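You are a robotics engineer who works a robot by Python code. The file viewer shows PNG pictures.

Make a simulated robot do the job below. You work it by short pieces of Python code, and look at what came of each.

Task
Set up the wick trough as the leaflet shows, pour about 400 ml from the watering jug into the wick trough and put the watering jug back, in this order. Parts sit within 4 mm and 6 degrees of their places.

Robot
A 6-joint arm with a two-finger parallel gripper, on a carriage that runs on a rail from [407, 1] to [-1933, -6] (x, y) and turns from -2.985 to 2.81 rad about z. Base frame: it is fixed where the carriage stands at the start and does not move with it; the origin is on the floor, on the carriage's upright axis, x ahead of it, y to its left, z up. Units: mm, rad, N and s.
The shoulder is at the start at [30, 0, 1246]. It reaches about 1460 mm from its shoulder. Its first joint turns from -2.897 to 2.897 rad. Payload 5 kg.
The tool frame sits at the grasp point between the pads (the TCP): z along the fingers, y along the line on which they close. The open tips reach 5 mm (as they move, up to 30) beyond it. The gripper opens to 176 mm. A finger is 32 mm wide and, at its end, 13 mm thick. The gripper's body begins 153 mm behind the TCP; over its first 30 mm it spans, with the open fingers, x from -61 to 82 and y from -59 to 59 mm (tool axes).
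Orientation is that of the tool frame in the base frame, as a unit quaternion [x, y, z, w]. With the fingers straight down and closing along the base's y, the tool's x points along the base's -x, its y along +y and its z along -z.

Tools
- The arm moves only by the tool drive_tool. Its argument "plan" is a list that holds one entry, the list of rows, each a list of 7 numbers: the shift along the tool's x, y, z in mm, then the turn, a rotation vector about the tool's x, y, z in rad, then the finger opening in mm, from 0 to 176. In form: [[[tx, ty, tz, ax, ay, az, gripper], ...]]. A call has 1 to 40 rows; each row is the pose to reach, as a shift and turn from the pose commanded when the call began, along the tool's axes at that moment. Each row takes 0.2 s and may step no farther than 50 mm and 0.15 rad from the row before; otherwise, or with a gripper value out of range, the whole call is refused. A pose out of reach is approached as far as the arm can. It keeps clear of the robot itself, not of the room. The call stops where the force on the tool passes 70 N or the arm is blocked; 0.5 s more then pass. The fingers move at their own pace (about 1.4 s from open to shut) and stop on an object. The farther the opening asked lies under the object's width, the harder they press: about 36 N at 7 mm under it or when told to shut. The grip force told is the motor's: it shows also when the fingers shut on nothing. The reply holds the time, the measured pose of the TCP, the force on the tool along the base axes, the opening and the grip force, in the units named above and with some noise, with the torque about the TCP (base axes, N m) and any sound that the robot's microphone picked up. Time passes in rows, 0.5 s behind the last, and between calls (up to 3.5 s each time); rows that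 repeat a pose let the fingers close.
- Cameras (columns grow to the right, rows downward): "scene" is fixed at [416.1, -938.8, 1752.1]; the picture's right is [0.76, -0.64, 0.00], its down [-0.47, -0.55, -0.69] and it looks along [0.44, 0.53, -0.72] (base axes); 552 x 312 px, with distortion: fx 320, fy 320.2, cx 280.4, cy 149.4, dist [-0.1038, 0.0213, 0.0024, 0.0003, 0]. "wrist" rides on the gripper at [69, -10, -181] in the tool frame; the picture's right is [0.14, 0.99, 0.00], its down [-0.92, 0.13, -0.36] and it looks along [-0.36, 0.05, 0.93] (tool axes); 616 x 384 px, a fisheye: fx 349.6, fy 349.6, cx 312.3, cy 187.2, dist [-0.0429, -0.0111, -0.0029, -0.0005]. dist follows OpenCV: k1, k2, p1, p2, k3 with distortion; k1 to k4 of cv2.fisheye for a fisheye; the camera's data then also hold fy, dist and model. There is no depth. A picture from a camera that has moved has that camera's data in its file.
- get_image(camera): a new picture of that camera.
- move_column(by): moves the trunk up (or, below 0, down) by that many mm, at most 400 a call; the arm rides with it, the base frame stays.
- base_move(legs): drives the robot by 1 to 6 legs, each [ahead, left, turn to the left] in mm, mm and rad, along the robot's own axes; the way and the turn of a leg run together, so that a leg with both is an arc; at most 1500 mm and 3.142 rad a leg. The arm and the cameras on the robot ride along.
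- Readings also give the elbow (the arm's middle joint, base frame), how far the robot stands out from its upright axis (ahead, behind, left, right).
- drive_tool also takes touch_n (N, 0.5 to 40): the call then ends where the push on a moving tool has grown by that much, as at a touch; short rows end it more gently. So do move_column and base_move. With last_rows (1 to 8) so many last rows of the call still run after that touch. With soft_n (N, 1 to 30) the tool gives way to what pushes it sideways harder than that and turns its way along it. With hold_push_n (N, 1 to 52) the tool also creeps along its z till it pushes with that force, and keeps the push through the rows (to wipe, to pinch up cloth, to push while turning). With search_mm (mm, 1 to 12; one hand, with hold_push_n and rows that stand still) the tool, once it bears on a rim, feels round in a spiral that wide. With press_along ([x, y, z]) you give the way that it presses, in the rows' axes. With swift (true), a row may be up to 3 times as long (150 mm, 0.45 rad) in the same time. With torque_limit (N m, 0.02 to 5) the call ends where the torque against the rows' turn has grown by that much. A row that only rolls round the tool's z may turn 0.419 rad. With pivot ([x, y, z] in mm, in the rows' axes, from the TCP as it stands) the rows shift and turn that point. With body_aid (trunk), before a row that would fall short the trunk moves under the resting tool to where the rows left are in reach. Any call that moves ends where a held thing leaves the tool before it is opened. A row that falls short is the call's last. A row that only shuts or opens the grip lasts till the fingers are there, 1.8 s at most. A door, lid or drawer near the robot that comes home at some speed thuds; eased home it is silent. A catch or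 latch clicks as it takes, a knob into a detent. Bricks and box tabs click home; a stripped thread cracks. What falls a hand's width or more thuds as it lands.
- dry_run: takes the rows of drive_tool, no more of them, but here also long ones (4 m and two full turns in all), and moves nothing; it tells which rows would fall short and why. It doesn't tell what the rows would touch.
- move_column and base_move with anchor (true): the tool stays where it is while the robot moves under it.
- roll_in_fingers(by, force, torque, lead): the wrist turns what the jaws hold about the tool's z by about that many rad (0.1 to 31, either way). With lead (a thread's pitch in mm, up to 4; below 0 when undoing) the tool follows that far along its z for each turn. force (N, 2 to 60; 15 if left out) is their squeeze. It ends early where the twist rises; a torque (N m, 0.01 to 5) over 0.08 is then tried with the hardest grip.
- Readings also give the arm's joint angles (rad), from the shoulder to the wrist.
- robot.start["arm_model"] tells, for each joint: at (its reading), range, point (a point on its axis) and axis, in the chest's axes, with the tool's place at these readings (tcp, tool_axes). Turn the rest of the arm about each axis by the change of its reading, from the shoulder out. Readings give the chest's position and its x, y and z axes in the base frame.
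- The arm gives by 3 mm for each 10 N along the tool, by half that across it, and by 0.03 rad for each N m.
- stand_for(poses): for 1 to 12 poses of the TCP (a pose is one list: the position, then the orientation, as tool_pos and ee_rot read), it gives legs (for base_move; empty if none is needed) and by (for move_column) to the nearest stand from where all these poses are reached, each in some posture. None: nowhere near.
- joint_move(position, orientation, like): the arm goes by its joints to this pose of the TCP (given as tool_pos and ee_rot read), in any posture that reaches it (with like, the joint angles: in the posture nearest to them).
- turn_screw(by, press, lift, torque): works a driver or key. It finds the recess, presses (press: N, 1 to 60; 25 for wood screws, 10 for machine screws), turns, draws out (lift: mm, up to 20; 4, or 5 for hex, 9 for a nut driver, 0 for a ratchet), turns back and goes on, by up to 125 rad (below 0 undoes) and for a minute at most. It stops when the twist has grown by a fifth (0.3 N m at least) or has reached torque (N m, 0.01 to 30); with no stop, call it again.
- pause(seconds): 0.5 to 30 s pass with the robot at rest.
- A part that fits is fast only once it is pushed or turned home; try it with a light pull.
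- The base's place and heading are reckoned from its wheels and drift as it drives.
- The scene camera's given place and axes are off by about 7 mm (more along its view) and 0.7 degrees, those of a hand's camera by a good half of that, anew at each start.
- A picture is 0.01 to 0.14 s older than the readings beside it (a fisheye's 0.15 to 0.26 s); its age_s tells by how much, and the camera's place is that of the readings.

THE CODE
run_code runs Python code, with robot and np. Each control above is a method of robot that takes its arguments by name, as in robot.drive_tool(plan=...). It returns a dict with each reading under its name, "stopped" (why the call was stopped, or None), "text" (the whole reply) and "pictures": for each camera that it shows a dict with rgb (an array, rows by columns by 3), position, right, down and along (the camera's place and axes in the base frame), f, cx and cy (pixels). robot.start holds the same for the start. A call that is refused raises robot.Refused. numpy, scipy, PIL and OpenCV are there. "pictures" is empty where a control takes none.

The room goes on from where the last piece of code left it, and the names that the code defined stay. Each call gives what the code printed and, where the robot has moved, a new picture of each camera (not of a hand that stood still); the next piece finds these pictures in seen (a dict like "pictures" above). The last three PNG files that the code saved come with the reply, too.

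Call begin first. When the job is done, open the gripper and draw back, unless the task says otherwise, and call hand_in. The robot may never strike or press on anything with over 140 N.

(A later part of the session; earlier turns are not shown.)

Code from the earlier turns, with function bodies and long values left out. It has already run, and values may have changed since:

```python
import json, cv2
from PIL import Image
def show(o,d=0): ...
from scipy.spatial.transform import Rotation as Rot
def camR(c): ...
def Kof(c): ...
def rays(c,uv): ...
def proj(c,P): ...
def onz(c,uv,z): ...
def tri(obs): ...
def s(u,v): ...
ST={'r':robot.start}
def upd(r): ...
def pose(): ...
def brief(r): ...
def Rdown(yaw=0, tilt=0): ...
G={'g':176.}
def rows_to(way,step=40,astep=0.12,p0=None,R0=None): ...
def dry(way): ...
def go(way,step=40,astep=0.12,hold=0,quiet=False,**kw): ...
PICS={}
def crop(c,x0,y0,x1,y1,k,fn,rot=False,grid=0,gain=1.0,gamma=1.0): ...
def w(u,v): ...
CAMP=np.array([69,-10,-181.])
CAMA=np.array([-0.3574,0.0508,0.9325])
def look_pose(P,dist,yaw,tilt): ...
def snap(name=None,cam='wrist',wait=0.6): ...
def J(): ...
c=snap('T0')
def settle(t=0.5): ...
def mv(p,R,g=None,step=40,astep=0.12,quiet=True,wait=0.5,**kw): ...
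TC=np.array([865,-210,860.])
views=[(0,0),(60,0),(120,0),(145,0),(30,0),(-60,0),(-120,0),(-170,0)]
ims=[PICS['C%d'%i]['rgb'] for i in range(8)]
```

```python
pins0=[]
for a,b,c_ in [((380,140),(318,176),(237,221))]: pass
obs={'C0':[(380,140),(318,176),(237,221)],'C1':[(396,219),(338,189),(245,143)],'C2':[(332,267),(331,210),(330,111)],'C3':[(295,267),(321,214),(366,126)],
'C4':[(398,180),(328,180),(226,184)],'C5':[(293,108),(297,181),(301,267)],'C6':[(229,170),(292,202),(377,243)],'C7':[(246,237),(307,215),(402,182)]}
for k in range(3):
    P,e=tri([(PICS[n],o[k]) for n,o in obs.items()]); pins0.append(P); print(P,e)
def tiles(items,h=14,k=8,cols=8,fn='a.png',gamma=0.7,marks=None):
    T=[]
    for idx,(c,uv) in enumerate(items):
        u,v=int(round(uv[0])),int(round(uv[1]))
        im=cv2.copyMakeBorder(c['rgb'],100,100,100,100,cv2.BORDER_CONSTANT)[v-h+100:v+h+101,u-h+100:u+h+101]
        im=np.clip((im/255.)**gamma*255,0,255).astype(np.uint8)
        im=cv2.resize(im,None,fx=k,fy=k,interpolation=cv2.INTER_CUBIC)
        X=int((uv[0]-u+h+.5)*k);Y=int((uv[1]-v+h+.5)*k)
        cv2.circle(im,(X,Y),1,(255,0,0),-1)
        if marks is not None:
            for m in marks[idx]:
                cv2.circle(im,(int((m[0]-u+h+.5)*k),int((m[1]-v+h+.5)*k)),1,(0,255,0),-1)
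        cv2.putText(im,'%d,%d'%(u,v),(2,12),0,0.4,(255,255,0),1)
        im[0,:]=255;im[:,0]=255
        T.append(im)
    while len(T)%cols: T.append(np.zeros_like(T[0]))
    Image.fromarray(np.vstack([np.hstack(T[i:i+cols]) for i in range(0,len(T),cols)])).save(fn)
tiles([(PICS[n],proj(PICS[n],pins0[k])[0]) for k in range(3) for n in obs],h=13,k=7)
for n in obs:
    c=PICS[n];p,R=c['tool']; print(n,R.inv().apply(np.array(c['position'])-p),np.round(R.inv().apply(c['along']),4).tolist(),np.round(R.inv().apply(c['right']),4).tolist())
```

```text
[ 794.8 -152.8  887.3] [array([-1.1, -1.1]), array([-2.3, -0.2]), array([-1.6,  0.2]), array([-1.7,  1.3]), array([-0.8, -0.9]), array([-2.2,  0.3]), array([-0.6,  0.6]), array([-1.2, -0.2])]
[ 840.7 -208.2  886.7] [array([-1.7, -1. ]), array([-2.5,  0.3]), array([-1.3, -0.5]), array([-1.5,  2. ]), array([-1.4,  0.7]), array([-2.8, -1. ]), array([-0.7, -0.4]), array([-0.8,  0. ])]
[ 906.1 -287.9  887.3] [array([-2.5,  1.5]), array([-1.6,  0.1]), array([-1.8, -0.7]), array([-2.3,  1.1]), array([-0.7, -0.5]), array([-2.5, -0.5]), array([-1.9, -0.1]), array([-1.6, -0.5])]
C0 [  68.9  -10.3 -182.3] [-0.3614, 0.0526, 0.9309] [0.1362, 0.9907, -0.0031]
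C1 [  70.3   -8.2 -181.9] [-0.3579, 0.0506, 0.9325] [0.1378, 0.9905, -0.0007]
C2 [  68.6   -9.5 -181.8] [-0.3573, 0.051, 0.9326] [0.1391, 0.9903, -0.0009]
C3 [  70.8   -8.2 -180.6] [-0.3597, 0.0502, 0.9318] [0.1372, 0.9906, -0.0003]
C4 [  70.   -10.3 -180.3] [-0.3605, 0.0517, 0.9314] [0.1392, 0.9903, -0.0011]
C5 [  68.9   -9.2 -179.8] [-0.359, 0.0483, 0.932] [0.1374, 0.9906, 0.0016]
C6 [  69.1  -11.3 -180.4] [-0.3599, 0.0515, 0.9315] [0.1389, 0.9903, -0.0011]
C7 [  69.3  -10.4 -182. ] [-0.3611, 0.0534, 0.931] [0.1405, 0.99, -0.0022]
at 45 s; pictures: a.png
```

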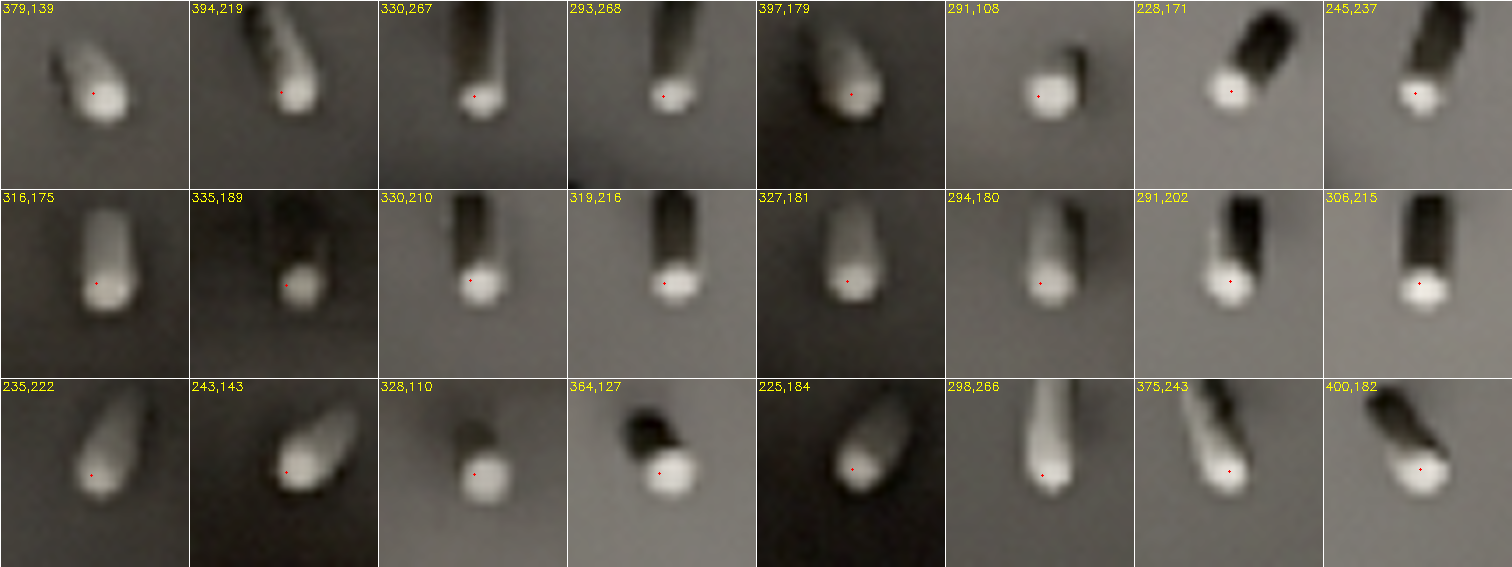

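```python
from scipy.optimize import least_squares
OBS={}
names=['C%d'%i for i in range(8)]
OBS['p0']=dict(zip(names,[(380.5,139.9),(395.8,218.9),(331.4,267.9),(294.5,268.2),(398.1,179.2),(292.5,108.1),(228.2,170.6),(245.2,237.4)]))
OBS['p1']=dict(zip(names,[(317.8,175.9),(337.6,189.2),(331.2,210.1),(321.1,215.9),(327.5,180.8),(295.6,180.1),(291.1,202.1),(306.8,216.1)]))
OBS['p2']=dict(zip(names,[(235.6,222.5),(245.1,142.5),(329.8,110.9),(365.2,127.1),(225.9,183.6),(299.6,266.1),(374.9,243.1),(400.8,181.8)]))
# nominal mount from mean
Rm=Rot.from_matrix(np.array([PICS[n]['tool'][1].inv().as_matrix()@camR(PICS[n]) for n in names])).mean()
tm=np.mean([PICS[n]['tool'][1].inv().apply(np.array(PICS[n]['position'])-PICS[n]['tool'][0]) for n in names],0)
print(tm,np.round(Rm.as_matrix().T,4).tolist())
def toolofcam(c):
    Rt=Rot.from_matrix(camR(c))*Rm.inv(); return np.array(c['position'])-Rt.apply(tm),Rt
def corr(c,x,mode='cam'):
    if mode=='cam': p,R=toolofcam(c)
    elif mode=='tool': p,R=c['tool']
    else:
        p1,R1=toolofcam(c);p2,R2=c['tool'];p=(p1+p2)/2;R=Rot.concatenate([R1,R2]).mean()
    d=dict(c); Rc=(R*Rot.from_rotvec(x[3:6])*Rm).as_matrix()
    d['position']=p+R.apply(tm+x[:3]); d['right'],d['down'],d['along']=Rc.T
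    return d
def BA(OBS,mode):
    keys=list(OBS); P0=np.array([tri([(PICS[n],uv) for n,uv in OBS[k].items()])[0] for k in keys])
    def f(z):
        x=z[:6];P=z[6:].reshape(-1,3);res=[];cs={}
        for k,Pk in zip(keys,P):
            for n,uv in OBS[k].items():
                if n not in cs: cs[n]=corr(PICS[n],x,mode)
                res+=list(proj(cs[n],Pk)[0]-uv)
        return np.r_[np.array(res)/0.7,x[:3]/3,x[3:6]/0.005]
    o=least_squares(f,np.r_[np.zeros(6),P0.ravel()],x_scale=np.r_[1,1,1,.003,.003,.003,np.ones(P0.size)])
    cov=np.linalg.inv(o.jac.T@o.jac); sd=np.sqrt(np.diag(cov))
    print(mode,'rms',np.sqrt(np.mean((o.fun[:-6]*0.7)**2)).round(2),'t',o.x[:3],'+-',sd[:3],'r(mrad)',o.x[3:6]*1000,'+-',sd[3:6]*1000)
    return o.x[:6],dict(zip(keys,o.x[6:].reshape(-1,3)))
for m in ['cam','tool','avg']:
    x,P=BA(OBS,m);print(P)
```

```text
[  69.5   -9.7 -181.1] [[0.1383, 0.9904, -0.001], [-0.9228, 0.1285, -0.3632], [-0.3596, 0.0511, 0.9317]]
cam rms 0.45 t [ 0.2 -1.5 -0. ] +- [2.9 1.5 3. ] r(mrad) [-1.3 -1.1  0.5] +- [3.9 4.3 4.9]
{'p0': array([ 794.7, -152.5,  888.4]), 'p1': array([ 840.3, -208.2,  888.1]), 'p2': array([ 905.6, -287.8,  887.7])}
tool rms 0.5 t [ 1.5 -0.8 -0.2] +- [2.9 1.5 3. ] r(mrad) [1.7 2.5 0.2] +- [3.9 4.3 4.9]
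{'p0': array([ 793.6, -151.1,  881.3]), 'p1': array([ 840.3, -207.8,  881.3]), 'p2': array([ 906.8, -288.8,  881.2])}
avg rms 0.26 t [ 0.1 -1.  -0.1] +- [2.9 1.5 3. ] r(mrad) [0.1 0.1 0.4] +- [3.9 4.3 4.9]
{'p0': array([ 794.7, -152.2,  887.3]), 'p1': array([ 840.5, -208. ,  887.1]), 'p2': array([ 905.9, -287.7,  886.8])}
at 45 s; pictures: none, as the robot has not moved
```

```python
CMD={'p':pose()[0],'R':pose()[1]}
def blend(a):
    p,R=pose()
    CMD['p']=CMD['p']+a*(p-CMD['p']); CMD['R']=CMD['R']*Rot.from_rotvec(a*(CMD['R'].inv()*R).as_rotvec())
def drive(way,step=40,astep=0.12,hold=1,**kw):
    rows=rows_to(way,step,astep,CMD['p'],CMD['R']); rows+=[rows[-1]]*hold
    assert len(rows)<=40,len(rows)
    r=upd(robot.drive_tool(plan=[rows],**kw)); G['g']=way[-1][2]
    if r['stopped'] or 'short' in r['text']:
        brief(r); settle(); blend(1.0)
    else:
        CMD['p']=np.array(way[-1][0],float); CMD['R']=way[-1][1]
    return r
def mv(p,R=None,g=None,step=40,astep=0.12,quiet=True,wait=0.5,a=0.3,**kw):
    if g is None: g=G['g']
    if R is None: R=CMD['R']
    p=np.array(p,float)
    while True:
        n=len(rows_to([(p,R,g)],step,astep,CMD['p'],CMD['R']))
        if n<=39: break
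        f=36/n
        r=drive([(CMD['p']+(p-CMD['p'])*f,CMD['R']*Rot.from_rotvec((CMD['R'].inv()*R).as_rotvec()*f),g)],step,astep,hold=0,**kw)
        if r['stopped']: return r
    r=drive([(p,R,g)],step,astep,**kw)
    if not quiet and not r['stopped']: brief(r)
    if wait and not r['stopped']:
        settle(wait); pp,RR=pose()
        e=pp-p; ea=np.degrees((RR*R.inv()).as_rotvec())
        if not quiet or np.linalg.norm(e)>2.5 or np.linalg.norm(ea)>0.7: print('  at',pp,'err',e,ea,'J',ST['r']['joint angles'])
        blend(a)
    return r
_snap=snap
def snap(name=None,cam='wrist',wait=0.5):
    c=_snap(name,cam,wait); c['cmd']=(CMD['p'].copy(),CMD['R']); return c
TC=np.array([850,-218,880.])
views=[(-150,0,560),(-100,-20,400),(-60,15,400),(0,-25,380),(0,0,560),(40,-20,330),(120,15,400),(120,-20,480)]
for i,(y,t,d) in enumerate(views):
    p,R=look_pose(TC,d,y,t); assert p[2]>1000,p
    mv(p,R,176,quiet=False,a=0.4)
    c=snap('D%d'%i); print(toolofcam(c)[0]-p)
tiles([(PICS['D%d'%i],proj(PICS['D%d'%i],pins0[k])[0]) for k in range(3) for i in range(8)],h=13,k=7)
```

```text
t 46.9 pos [957.3, -137.8, 1224.7] q [0.966, 0.259, -0.001, 0.002] F [-0.5, 0.0, 0.3] T [-0.02, -0.03, -0.03] open 175.9 g 0.1 stop None
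   > joints allow a turn about the tool's z of: [0.524, -5.411]
  at [ 957.4 -138.  1224.7] err [ 3.  -1.5  3.5] [-0.3  0.1 -0.1] J [0.206, 0.401, 0.0, 1.871, -0.007, 0.869, 2.423]
[ 2.  -2.1  3.9]
t 50.1 pos [839.0, -210.6, 1085.7] q [0.754, 0.634, 0.134, -0.109] F [-1.0, -0.4, 0.1] T [0.04, 0.0, -0.04] open 175.9 g 0.1 stop None
   > joints allow a turn about the tool's z of: [2.269, -3.665]
  at [ 839.  -210.5 1085.7] err [-1.5  1.9 -0. ] [-0.3 -0.1  0.1] J [0.548, 0.511, 0.0, 2.133, 0.52, 0.693, 0.763]
[-1.8  0.4 -1. ]
t 53.6 pos [779.7, -119.5, 1046.4] q [0.495, 0.859, -0.066, 0.114] F [0.2, 0.8, -0.9] T [-0.02, -0.03, 0.0] open 175.9 g 0.1 stop None
   > joints allow a turn about the tool's z of: [0.698, -5.236]
  at [ 779.9 -119.6 1046.1] err [-0.6 -1.3 -0.2] [-0.   0.2  0.1] J [0.103, 0.428, 0.0, 2.503, -1.302, 0.22, 2.225]
[ 0.5 -0.3 -0.2]
t 57.8 pos [864.1, -226.9, 1066.3] q [0.002, 0.976, 0.001, -0.217] F [-0.4, 0.5, -0.5] T [-0.04, 0.05, -0.05] open 175.9 g 0.0 stop None
   > joints allow a turn about the tool's z of: [3.142, -2.793]
  at [ 864.  -226.9 1066.4] err [1.3 0.4 1.1] [-0.  -0.  -0.2] J [0.312, 0.677, 0.0, 1.845, -0.148, 1.044, -0.201]
[ 0.9 -0.6  0. ]
t 60.7 pos [720.5, -234.0, 1221.4] q [-0.001, 1.0, -0.001, 0.0] F [-1.0, 0.2, 1.1] T [-0.01, -0.07, 0.02] open 175.9 g 0.0 stop None
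   > joints allow a turn about the tool's z of: [3.491, -2.443]
  at [ 720.3 -234.3 1221.4] err [1.4 2.1 0.2] [-0.1  0.   0.1] J [0.499, 0.162, 0.0, 2.265, -0.003, 0.714, -0.496]
[-0.1  2.4 -0.3]
t 63.7 pos [854.3, -227.4, 1012.8] q [-0.339, 0.924, -0.059, -0.164] F [0.0, -0.1, 0.3] T [-0.01, 0.07, 0.0] open 175.9 g 0.1 stop None
   > joints allow a turn about the tool's z of: [3.491, -2.443]
  at [ 853.2 -227.1 1014.2] err [ 0.9 -2.2 -1.6] [-0.  -0.1  0.2] J [0.236, 0.653, 0.0, 2.051, -0.44, 0.698, -0.555]
[ 2.2 -1.3 -1.1]
t 67.8 pos [918.5, -317.5, 1045.8] q [0.859, -0.495, -0.113, -0.066] F [1.5, 0.8, -0.3] T [0.05, 0.05, 0.0] open 175.9 g 0.0 stop None
   > joints allow a turn about the tool's z of: [5.76, -0.175]
  at [ 918.4 -317.2 1045.9] err [-1.1  0.5 -0.4] [-0.1 -0.1  0.2] J [0.532, 0.703, 0.0, 1.777, 0.166, 0.895, -2.742]
[-1.6  0.2  0.4]
t 70.6 pos [863.7, -214.5, 1164.8] q [0.852, -0.494, 0.153, 0.087] F [0.0, 0.0, 0.1] T [-0.05, -0.02, 0.0] open 175.9 g 0.0 stop None
   > joints allow a turn about the tool's z of: [4.712, -1.222]
  at [ 863.6 -215.  1164.4] err [-1.4  0.3 -1.2] [ 0.   0.  -0.2] J [0.225, 0.312, 0.0, 2.264, -0.684, 0.408, -1.702]
[-1.1  1.1 -2.3]
at 72 s; pictures: scene, wrist, a.png
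```

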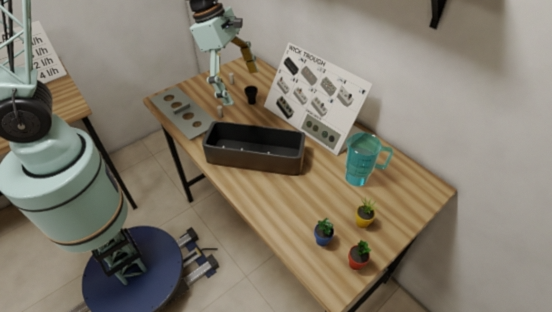

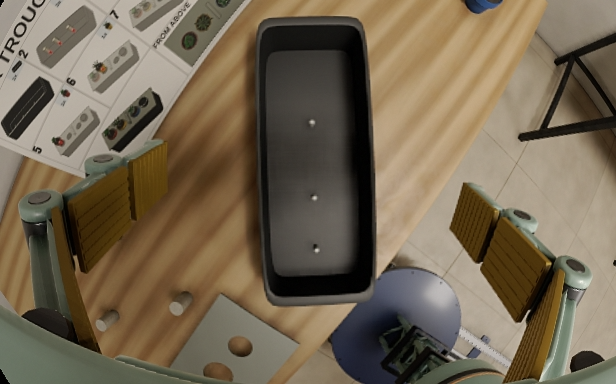

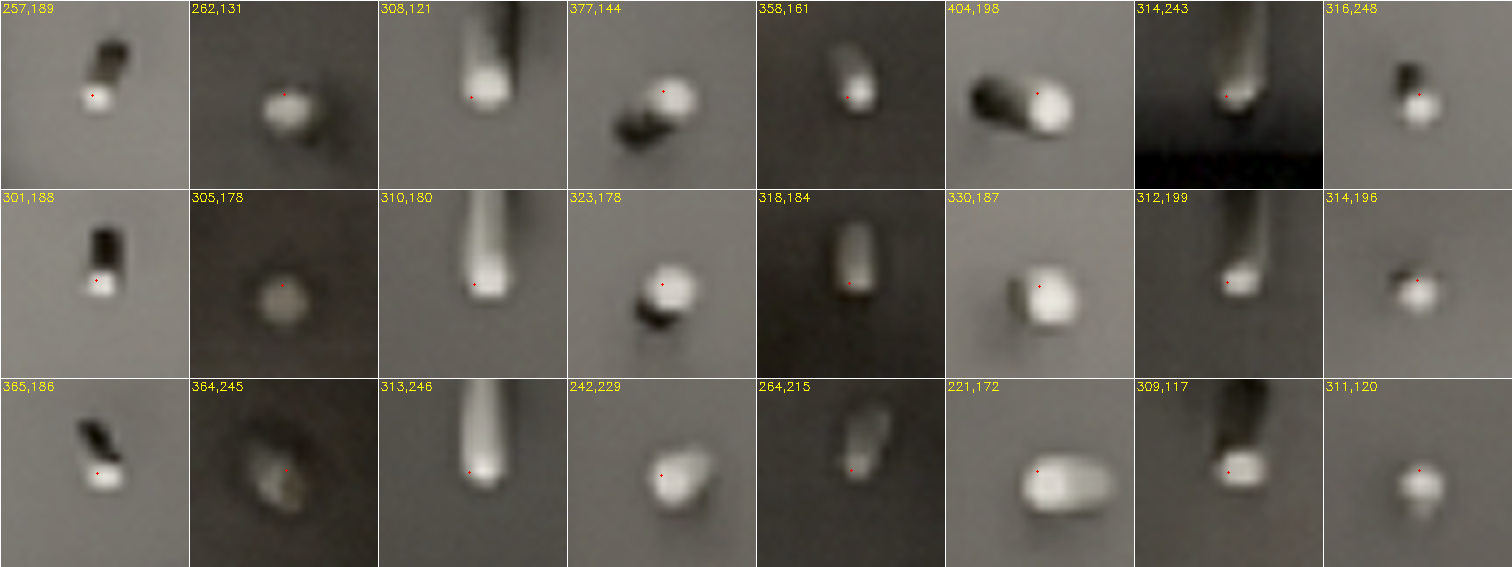

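```python
def fromtiles(cent,px,h=13,k=7,cols=8):
    W=(2*h+1)*k;out=[]
    for (u,v),(X,Y) in zip(cent,px):
        out.append((u+((X%W)-W/2)/k,v+((Y%W)-W/2)/k))
    return out
dn=['D%d'%i for i in range(8)]
px=[[(96,98),(286,110),(489,88),(674,98),(860,92),(1051,107),(1238,96),(1420,108)],
    [(101,285),(283,300),(488,281),(673,289),(858,279),(1052,296),(1240,282),(1419,293)],
    [(104,477),(283,490),(484,470),(672,483),(858,466),(1045,484),(1240,469),(1420,483)]]
for k in range(3):
    cent=[np.round(proj(PICS[n],pins0[k])[0]) for n in dn]
    OBS['p%d'%k].update(dict(zip(dn,fromtiles(cent,px[k]))))
for m in ['cam','tool','avg']:
    x,P=BA(OBS,m);print(P)
XC=x;PINS=[P['p0'],P['p1'],P['p2']]
print(np.linalg.norm(PINS[1]-PINS[0]),np.linalg.norm(PINS[2]-PINS[1]))
for n in names+dn:
    c=corr(PICS[n],XC,'avg'); print(n,[np.round(proj(c,PINS[k])[0]-OBS['p%d'%k][n],1) for k in range(3)])
```

```text
cam rms 0.52 t [ 1.7 -1.2  1. ] +- [1.2 0.8 2.2] r(mrad) [-0.1 -0.4  1.9] +- [2.2 1.8 4.5]
{'p0': array([ 793.8, -151.6,  882.8]), 'p1': array([ 840. , -208. ,  882.5]), 'p2': array([ 906. , -288.8,  882.4])}
tool rms 0.55 t [ 1.2 -0.8 -2.2] +- [1.2 0.8 2.2] r(mrad) [ 2.5  1.8 -1. ] +- [2.2 1.8 4.4]
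{'p0': array([ 793.6, -151.5,  884.4]), 'p1': array([ 840.2, -207.9,  884.2]), 'p2': array([ 906.7, -288.6,  884.2])}
avg rms 0.35 t [ 1.3 -1.  -0.2] +- [1.2 0.8 2.2] r(mrad) [1.2 0.7 0.5] +- [2.2 1.8 4.5]
{'p0': array([ 793.8, -151.6,  883.6]), 'p1': array([ 840.1, -208. ,  883.4]), 'p2': array([ 906.3, -288.6,  883.3])}
72.96885412681571 104.34358115288886
C0 [array([ 0.2, -0.1]), array([-0.1, -0.1]), array([0. , 0.6])]
C1 [array([ 0.1, -0. ]), array([ 0.2, -0. ]), array([0.4, 0.1])]
C2 [array([-0. , -0.1]), array([-0.2,  0.1]), array([-0.2, -0.2])]
C3 [array([0.1, 0.1]), array([0.1, 0.2]), array([ 0.3, -0.2])]
C4 [array([ 0.5, -0.1]), array([ 0.5, -0.2]), array([ 0.7, -0.3])]
C5 [array([-0.5, -0.1]), array([-0.6, -0.2]), array([-0.4, -0. ])]
C6 [array([ 0.3, -0.3]), array([ 0.3, -0.2]), array([ 0.3, -0.3])]
C7 [array([0.1, 0.2]), array([0.3, 0. ]), array([0.5, 0.3])]
D0 [array([-0.1,  0.2]), array([-0. ,  0.2]), array([0. , 0.1])]
D1 [array([ 0.3, -0.7]), array([ 0.3, -0.4]), array([ 0.8, -1.2])]
D2 [array([-0.4,  0. ]), array([-0.2, -0.1]), array([-0.4, -0.2])]
D3 [array([-0.6,  0.2]), array([-0.8,  0.3]), array([-0.8, -0.1])]
D4 [array([-0.2, -0. ]), array([-0., -0.]), array([-0.1, -0. ])]
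D5 [array([-0.8,  0.3]), array([-0.5,  0.8]), array([0.1, 0.3])]
D6 [array([-0.4,  0.4]), array([-0.1,  0.3]), array([0.2, 0.1])]
D7 [array([0.1, 0.1]), array([0.3, 0.2]), array([0.3, 0. ])]
at 72 s; pictures: none, as the robot has not moved
```

```python
def C(n):
    c=PICS[n] if isinstance(n,str) else n
    return corr(c,XC,'avg')
def ortho(c,z,ctr,half,sc=2,ang=0,gamma=0.8,grid=20):
    # image: up = +u axis (rotated x), left = +v axis (rotated y)
    hu,hv=half if hasattr(half,'__len__') else (half,half)
    us=np.arange(hu,-hu-1e-6,-1/sc);vs=np.arange(hv,-hv-1e-6,-1/sc)
    U,V=np.meshgrid(us,vs,indexing='ij');a=np.radians(ang)
    P=np.c_[ctr[0]+U.ravel()*np.cos(a)-V.ravel()*np.sin(a),ctr[1]+U.ravel()*np.sin(a)+V.ravel()*np.cos(a),np.full(U.size,z)]
    uv=proj(c,P).astype(np.float32).reshape(*U.shape,2)
    im=cv2.remap(c['rgb'],uv[...,0],uv[...,1],cv2.INTER_CUBIC)
    im=np.clip((im/255.)**gamma*255,0,255).astype(np.uint8)
    if grid:
        for u in range(-int(hu//grid)*grid,int(hu)+1,grid):
            Y=int(round((hu-u)*sc)); cv2.putText(im,str(u),(2,Y+4),0,0.35,(255,0,255),1)
            for v in range(-int(hv//grid)*grid,int(hv)+1,grid):
                X=int(round((hv-v)*sc)); cv2.circle(im,(X,Y),1 if (u or v) else 2,(255,0,255),-1)
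        for v in range(-int(hv//grid)*grid,int(hv)+1,grid):
            X=int(round((hv-v)*sc)); cv2.putText(im,str(v),(X-10,10),0,0.35,(255,0,255),1)
    return im
def save(ims,fn,cols=None):
    cols=cols or len(ims); ims=list(ims)
    while len(ims)%cols: ims.append(np.zeros_like(ims[0]))
    Image.fromarray(np.vstack([np.hstack(ims[i:i+cols]) for i in range(0,len(ims),cols)])).save(fn)
views=[((1000,170,850),90,0,420),((1000,170,850),0,0,420),((820,230,830),0,-15,430),((820,230,830),-90,0,430)]
for i,(P,y,t,d) in enumerate(views):
    p,R=look_pose(P,d,y,t); assert p[2]>1000,p
    if i==0: mv((880,-50,1160),Rdown(90,0))
    mv(p,R,176)
    c=snap('E%d'%i)
save([PICS['E%d'%i]['rgb'] for i in range(4)],'a.png',2)
```

```text
at [ 800.4  214.9 1066.2] err [ 5.3 -3.3  1.8] [ 0.2 -0.2 -0.1] J [-0.339, 0.539, 0.0, 2.107, 0.134, 0.745, 0.234]
at 88 s; pictures: scene, wrist, a.png
```

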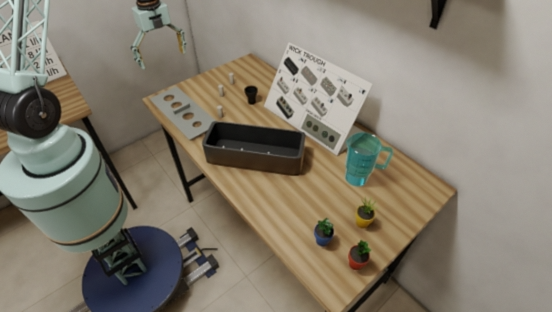

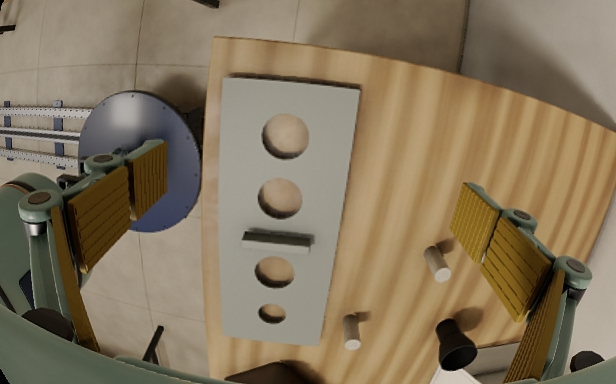

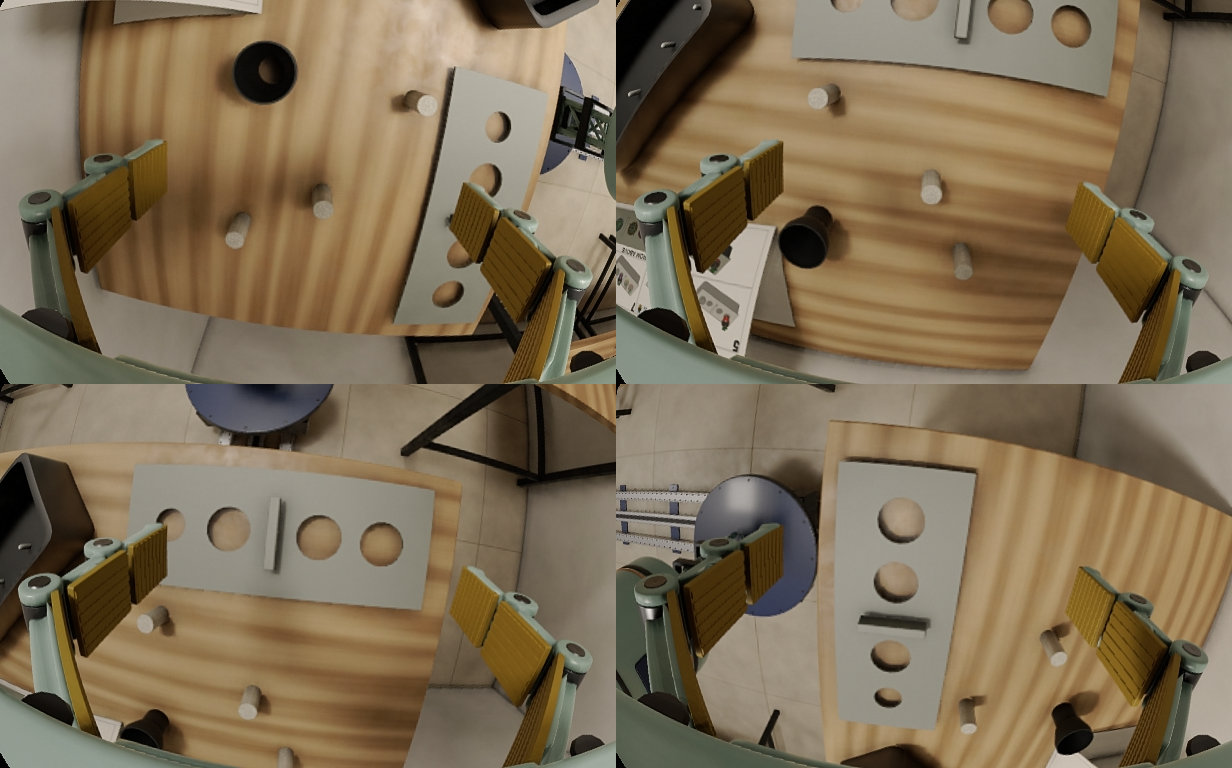

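```python
E=['E0','E1','E2','E3']
def T(d): return tri([(C(n),np.array(uv,float)) for n,uv in d.items()])
wk={'wA':{'E0':(426,104),'E1':(202,99),'E2':(148,239),'E3':(352,342)},'wB':{'E0':(322,209),'E1':(315,195),'E2':(249,327),'E3':(443,275)},'wC':{'E0':(234,241),'E1':(348,271)}}
W={}
for k,d in wk.items():
    W[k],e=T(d);print(k,W[k],e)
tiles([(PICS[n],proj(C(n),W[k])[0]) for k in W for n in E[:4] if proj(C(n),W[k])[0][1]<460],h=22,k=6,cols=4,gamma=1)
for k,d in {'lc1':{'E0':(455,67),'E1':(177,58),'E3':(320,345)},'lc2':{'E0':(394,323),'E1':(488,95),'E2':(419,225),'E3':(360,90)},'lc3':{'E2':(434,107),'E3':(224,78)},'lc4':{'E0':(548,92),'E2':(135,80),'E3':(224,335)},'fil':{'E0':(265,72),'E1':(188,245),'E3':(458,354)}}.items():
    print(k,T(d))
for n in E: c=PICS[n];print(c['tool'][0]-c['cmd'][0],toolofcam(c)[0]-c['cmd'][0])
J()
```

```text
wA [901.5  42.3 898.9] [array([-0.3,  0.4]), array([ 0.3, -1.5]), array([-1.3,  0.8]), array([ 0.3, -0.6])]
wB [989.2 170.3 903.4] [array([1. , 0.2]), array([-0.3, -0.3]), array([-1. ,  1.3]), array([-0. , -1.3])]
wC [1082.8  224.5  901.8] [array([ 0.5, -0.6]), array([0.5, 0.6])]
lc1 (array([863.4,  -4.4, 866.5]), [array([-0.8,  1. ]), array([-1.3,  0.4]), array([-0.7, -0.2])])
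lc2 (array([850.6, 359.7, 866. ]), [array([-0.4, -0.6]), array([0.8, 0.4]), array([0.5, 0.6]), array([-1.6,  0.8])])
lc3 (array([707.6, 355.9, 867.6]), [array([-0.2,  0.7]), array([-0.9, -0.2])])
lc4 (array([716.8, -12.5, 864.6]), [array([-0.7,  0.3]), array([-0.7,  0.6]), array([-1. , -0.1])])
fil (array([1064.2,   35. ,  918.3]), [array([-0.3,  0.5]), array([-0.5, -0.7]), array([ 0.3, -0. ])])
[ 0.4 -0.9  0.5] [ 0.6 -1.7  0.2]
[0.6 0.2 0.4] [ 2.1 -0.3  0.7]
[ 3.7 -2.4  1.3] [ 3.6 -2.1  0.6]
[ 0.5  0.9 -0.5] [0.5 0.9 0.6]
J [-0.543, 0.522, 0.0, 2.164, -0.002, 0.454, 2.117] elbow [598.4, 188.9, 1785.1] chest [257.2, 1.0, 1245.4]
at 88 s; pictures: a.png
```

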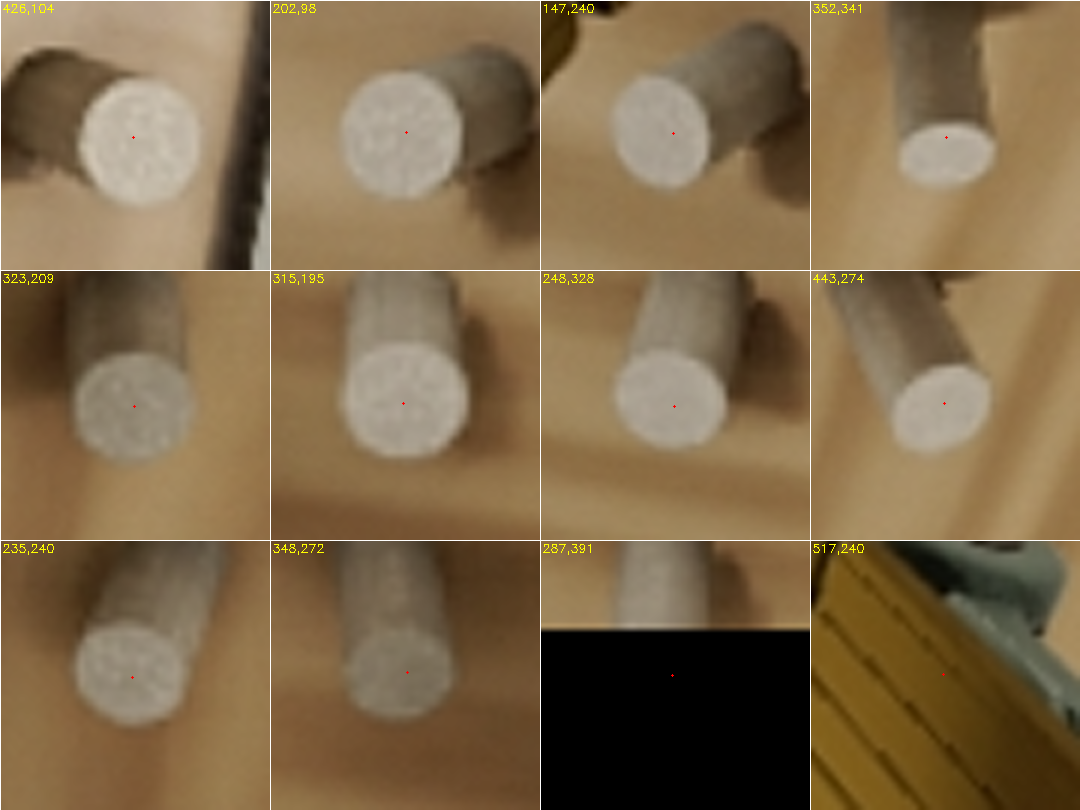

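```python
from scipy.ndimage import map_coordinates, gaussian_filter
def samp(img,uv): 
    return np.stack([map_coordinates(img[...,i].astype(float),[uv[...,1],uv[...,0]],order=1,mode='nearest') for i in range(3)],-1)
def circ(x,n=72,a=None):
    if a is None: a=np.linspace(0,2*np.pi,n,endpoint=False)
    return np.c_[x[0]+x[3]*np.cos(a),x[1]+x[3]*np.sin(a),np.full(len(a),x[2])]
def edges(c,P,P2,w=4,thr=4):
    uv=proj(c,P); t=proj(c,P2)-uv; t/=np.linalg.norm(t,axis=1,keepdims=True); nrm=np.c_[-t[:,1],t[:,0]]
    ss=np.arange(-w-1,w+1.01,0.25)
    pts=uv[:,None]+nrm[:,None]*ss[None,:,None]
    im=gaussian_filter(c['rgb'].astype(float),(0.5,0.5,0))
    v=(samp(im,pts)+samp(im,pts+t[:,None]*0.8)+samp(im,pts-t[:,None]*0.8))/3
    g=np.linalg.norm(v[:,8:]-v[:,:-8],axis=2); s2=ss[4:-4]
    i=g.argmax(1); ok=(g.max(1)>thr)&(i>0)&(i<len(s2)-1)&(uv[:,0]>2)&(uv[:,0]<c['rgb'].shape[1]-3)&(uv[:,1]>2)&(uv[:,1]<c['rgb'].shape[0]-3)
    off=np.zeros(len(uv))
    for j in range(len(uv)):
        lo,hi=max(0,i[j]-3),min(len(s2),i[j]+4); ww=np.maximum(g[j,lo:hi]-0.7*g[j,i[j]],0)
        off[j]=(ww*s2[lo:hi]).sum()/max(ww.sum(),1e-9)
    return uv+nrm*off[:,None],nrm,ok
def fitcirc(cs,x0,ws=(4,2.5,1.5),fixz=False,fixr=False,thr=8,n=60,verbose=True):
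    x=np.array(x0,float); a=np.linspace(0,2*np.pi,n,endpoint=False)
    for w_ in ws:
        D=[(c,*edges(c,circ(x,a=a),circ(x,a=a+0.01),w_,thr)) for c in cs]
        def f(y):
            r=[((proj(c,circ(y,a=a))-e)*nr).sum(1)[ok] for c,e,nr,ok in D]
            return np.r_[np.concatenate(r),(y[2]-x0[2])*(100 if fixz else 0),(y[3]-x0[3])*(100 if fixr else 0)]
        o=least_squares(f,x,loss='soft_l1',f_scale=0.4); x=o.x
    if verbose: print('circle',np.round(x,1),'med res',np.median(abs(o.fun)).round(2),'n',len(o.fun))
    return x
def overlay(c,polys,k=4,pad=15,gamma=0.8,box=None,size=None,col=(255,0,0)):
    uvs=[proj(c,P) for P in polys]; al=np.vstack(uvs)
    if box is None:
        x0,y0=np.floor(al.min(0)-pad).astype(int);x1,y1=np.ceil(al.max(0)+pad).astype(int)
    else: x0,y0,x1,y1=box
    if size:
        h=max(x1-x0,y1-y0)/2;cx,cy=(x0+x1)/2,(y0+y1)/2;k=size/(2*h);x0,y0=cx-h,cy-h;Wd=Hd=size
    else: Wd,Hd=int((x1-x0)*k),int((y1-y0)*k)
    M=np.array([[k,0,-x0*k],[0,k,-y0*k]],float)
    im=cv2.warpAffine(c['rgb'],M,(Wd,Hd),flags=cv2.INTER_CUBIC)
    im=np.clip((im/255.)**gamma*255,0,255).astype(np.uint8)
    for uv in uvs:
        for u,v in uv: cv2.circle(im,(int(round((u-x0)*k)),int(round((v-y0)*k))),1,col,-1)
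    return im
WK={}
for k,vs in [('wA',['E0','E1','E2','E3']),('wB',['E0','E1','E2','E3']),('wC',['E0','E1'])]:
    WK[k]=fitcirc([C(n) for n in vs],[*W[k][:2],902,10])
FIL=fitcirc([C(n) for n in ['E0','E1','E3']],[1064,35,918,30])
ims=[overlay(C(n),[circ(WK['wA'],24),circ([*WK['wA'][:2],850,WK['wA'][3]],24)],size=330) for n in E]+[overlay(C(n),[circ(FIL,36),circ([*FIL[:2],850,17],24)],size=330,gamma=0.5) for n in E]
save(ims,'a.png',4)
save([ortho(C(n),866,(785,175),(100,210),3) for n in ['E2','E3']],'b.png',1)
```

```text
circle [901.2  42.3 904.   10.8] med res 0.34 n 240
circle [988.4 169.9 904.2  10.9] med res 0.44 n 241
circle [1083.   223.1  902.5   10.9] med res 0.2 n 122
circle [1063.3   34.1  926.7   28.9] med res 0.38 n 170
at 88 s; pictures: a.png, b.png
```

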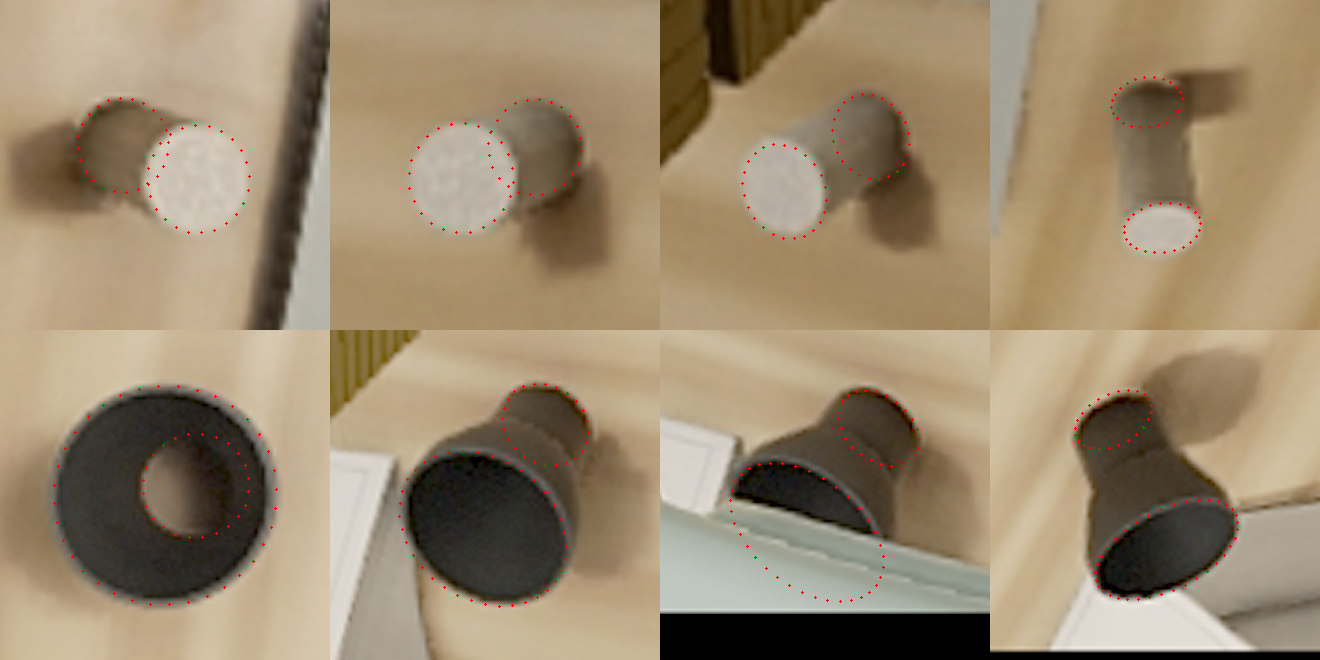

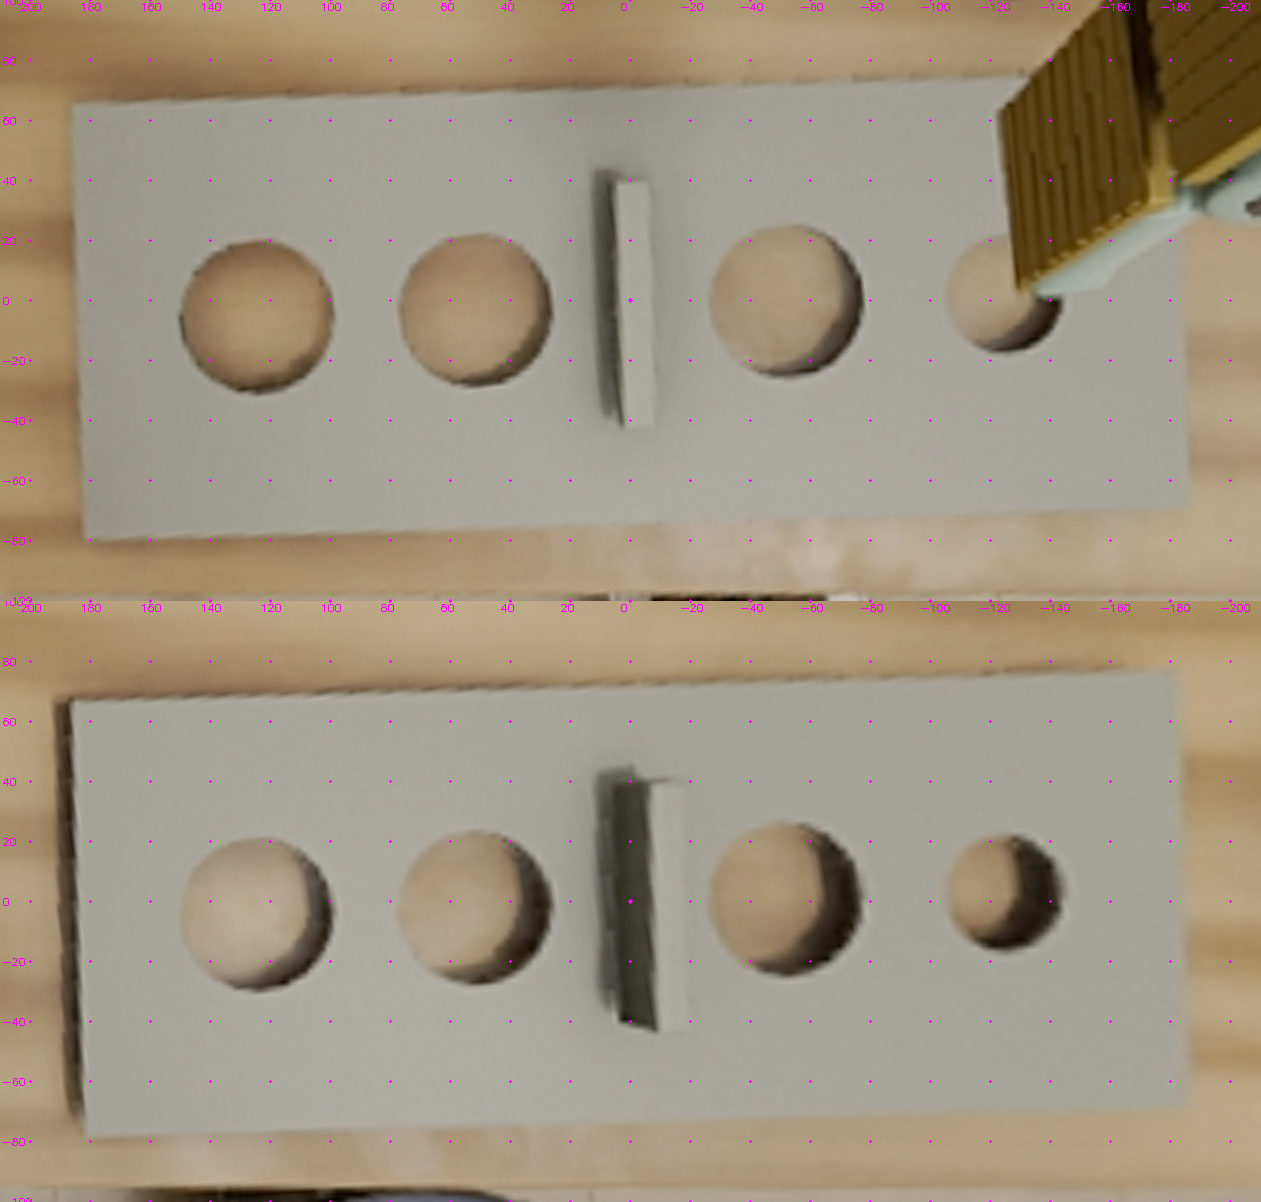

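```python
mv((900,130,1080),Rdown(-50),40); settle(1.0); snap('G40'); brief(ST['r'])
mv(CMD['p'],None,22); settle(1.0); snap('G22')
mv(CMD['p'],None,0); settle(1.0); snap('G0'); brief(ST['r'])
mv(CMD['p'],None,60); settle(1.0); snap('G60')
save([PICS[n]['rgb'] for n in ['G0','G22','G40','G60']],'a.png',2)
TRC=(PINS[1]+PINS[2])/2; TA=np.degrees(np.arctan2(*(PINS[2]-PINS[0])[1::-1])); print(TRC,TA)
save([ortho(C(n),z,TRC,(100,210),1.7,TA+90,gamma=0.5) for z in (950,960,970) for n in ['D7','D0']],'b.png',2)
```

```text
at [ 895.   129.7 1079. ] err [-5.  -0.3 -1. ] [ 0.1 -0.  -0.1] J [-0.204, 0.494, 0.0, 2.126, 0.003, 0.52, 1.077]
t 91.3 pos [895.0, 129.7, 1079.0] q [0.423, 0.906, 0.001, 0.0] F [-0.5, -0.9, 0.4] T [0.0, 0.01, 0.01] open 40.1 g 0.0 stop None
   > mean force: [-0.08, -0.18, -0.01]
  at [ 895.   129.7 1079. ] err [-3.5 -0.2 -0.7] [ 0.1 -0.  -0. ] J [-0.204, 0.494, 0.0, 2.126, 0.003, 0.52, 1.079]
  at [ 895.   129.7 1079. ] err [-2.5 -0.1 -0.5] [ 0.1 -0.  -0. ] J [-0.204, 0.494, 0.0, 2.126, 0.003, 0.52, 1.079]
t 97.1 pos [895.0, 129.8, 1079.0] q [0.423, 0.906, 0.001, 0.0] F [-0.3, -0.2, 0.6] T [0.01, -0.03, 0.02] open 0.0 g 26.6 stop None
   > mean force: [0.01, -0.34, -0.25]
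[ 873.2 -248.3  883.4] -50.592128193370804
at 100 s; pictures: scene, wrist, a.png, b.png
```

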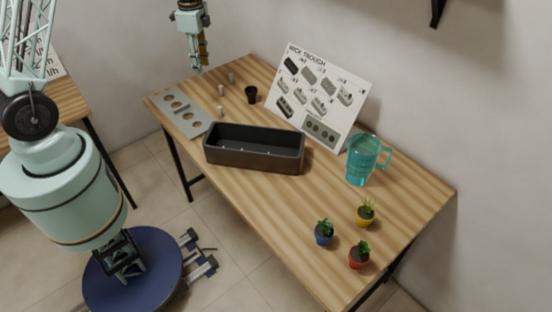

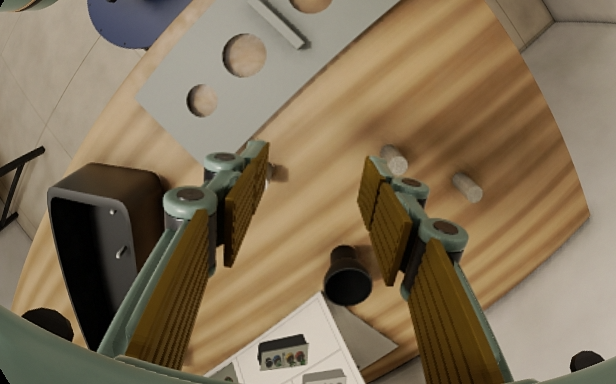

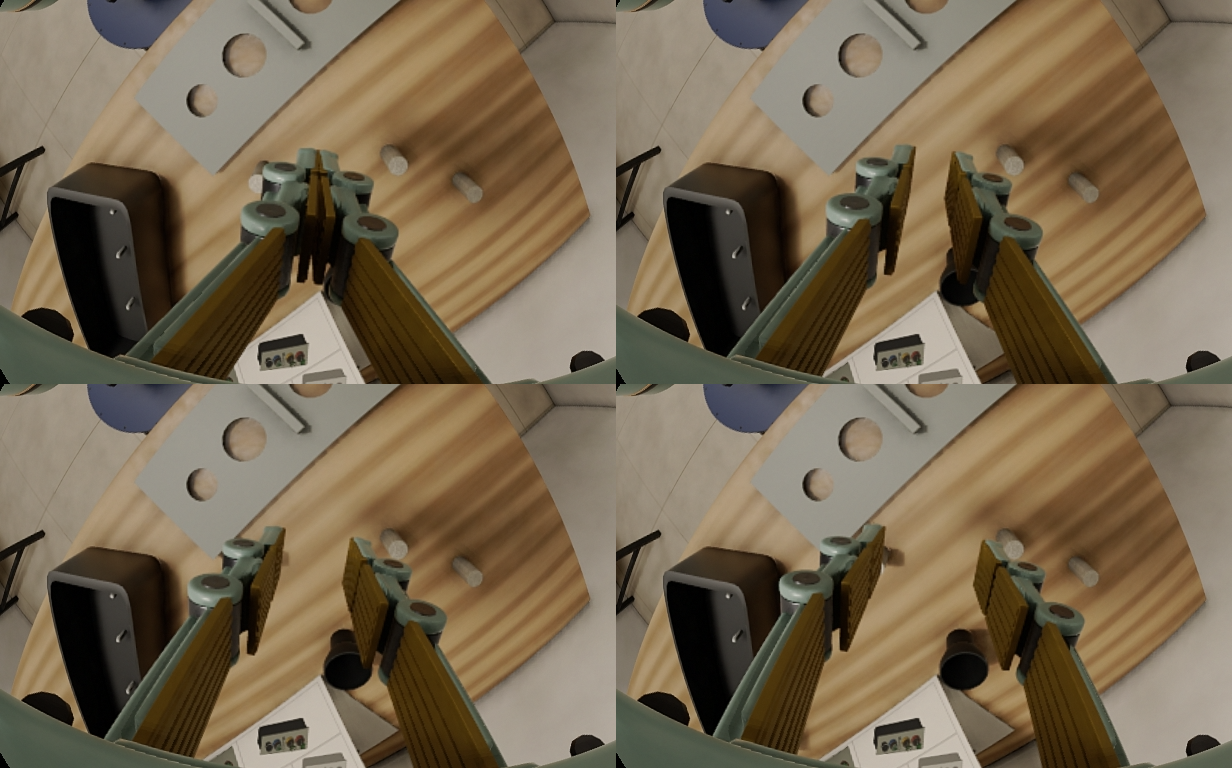

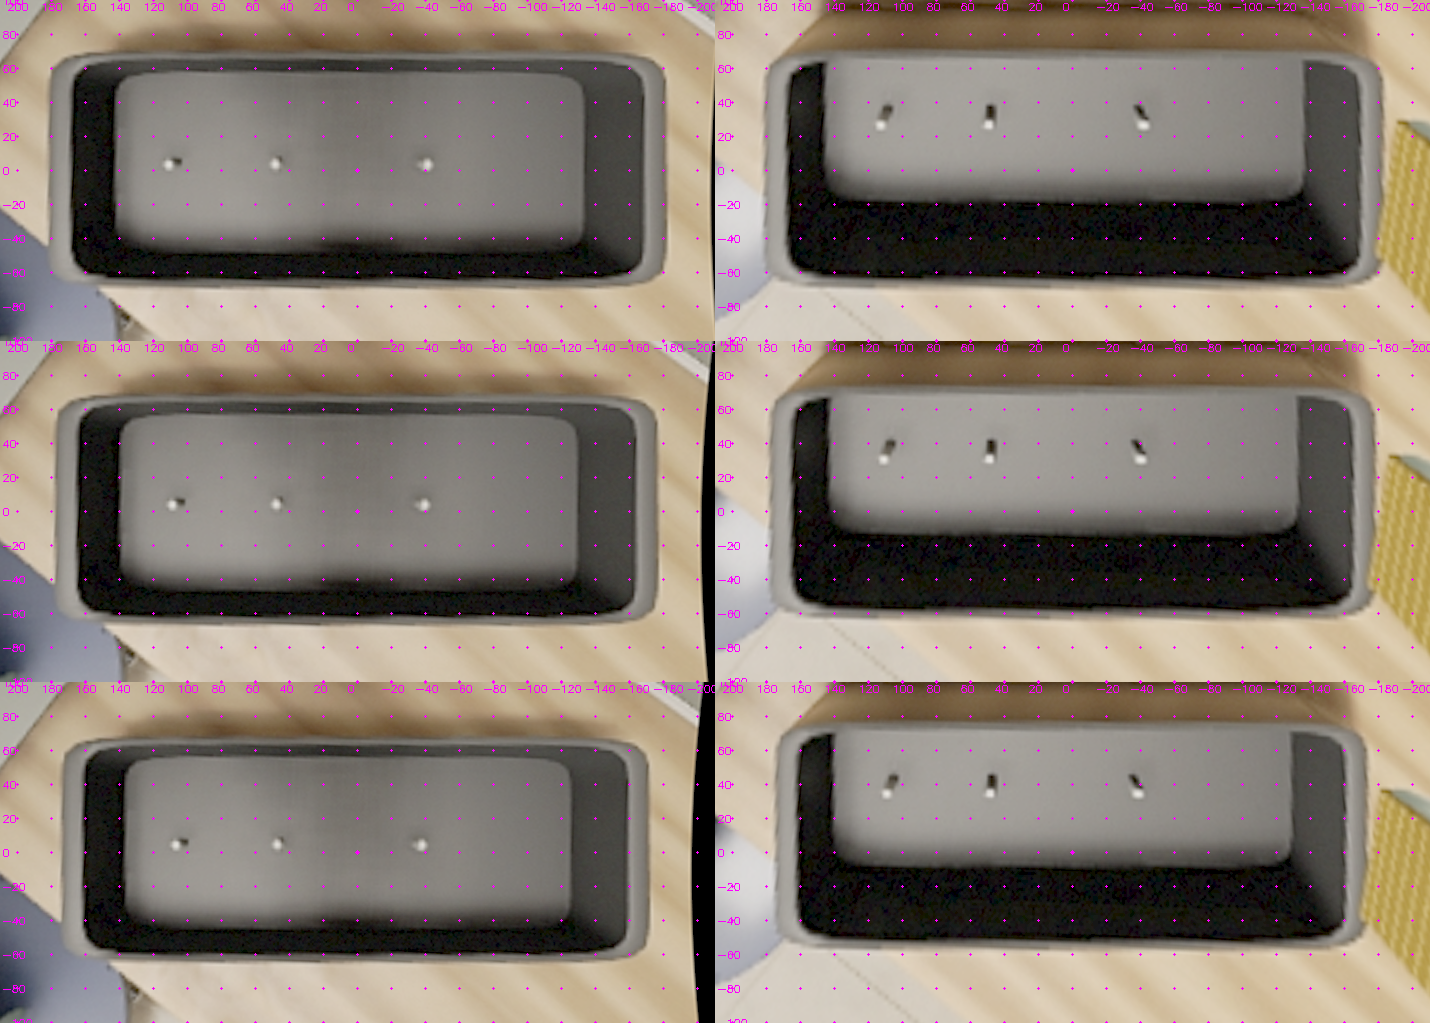

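```python
def camtool():
    d=dict(PICS['G0']); Rc=(Rot.from_rotvec(XC[3:6])*Rm).as_matrix()
    d['position']=tm+XC[:3]; d['right'],d['down'],d['along']=Rc.T; return d
CT=camtool()
def onx(uv,x):
    d=rays(CT,uv);p=CT['position'];return p+d*((x-p[0])/d[:,0])[:,None]
def toolortho(name,x=16,sc=4,yr=110,z0=-130,z1=50):
    ys=np.arange(-yr,yr+1e-6,1/sc);zs=np.arange(z0,z1+1e-6,1/sc)
    Z,Y=np.meshgrid(zs,ys,indexing='ij')
    uv=proj(CT,np.c_[np.full(Z.size,x),Y.ravel(),Z.ravel()]).astype(np.float32).reshape(*Z.shape,2)
    im=cv2.remap(PICS[name]['rgb'],uv[...,0],uv[...,1],cv2.INTER_CUBIC)
    for z in range(z0,z1+1,10):
        cv2.putText(im,str(z),(2,int((z-z0)*sc)+4),0,0.35,(255,0,255),1)
        for y in range(-yr,yr+1,10): cv2.circle(im,(int((y+yr)*sc),int((z-z0)*sc)),1 if y else 2,(255,0,255),-1)
    for y in range(-yr,yr+1,20): cv2.putText(im,str(y),(int((y+yr)*sc)-8,10),0,0.35,(255,0,255),1)
    return im
save([toolortho(n,sc=3.5,yr=90) for n in ['G0','G22','G40','G60']],'a.png',2)
crop(PICS['G22'],200,130,430,330,5,'b.png',grid=10)
```

```text
at 100 s; pictures: a.png, b.png
```

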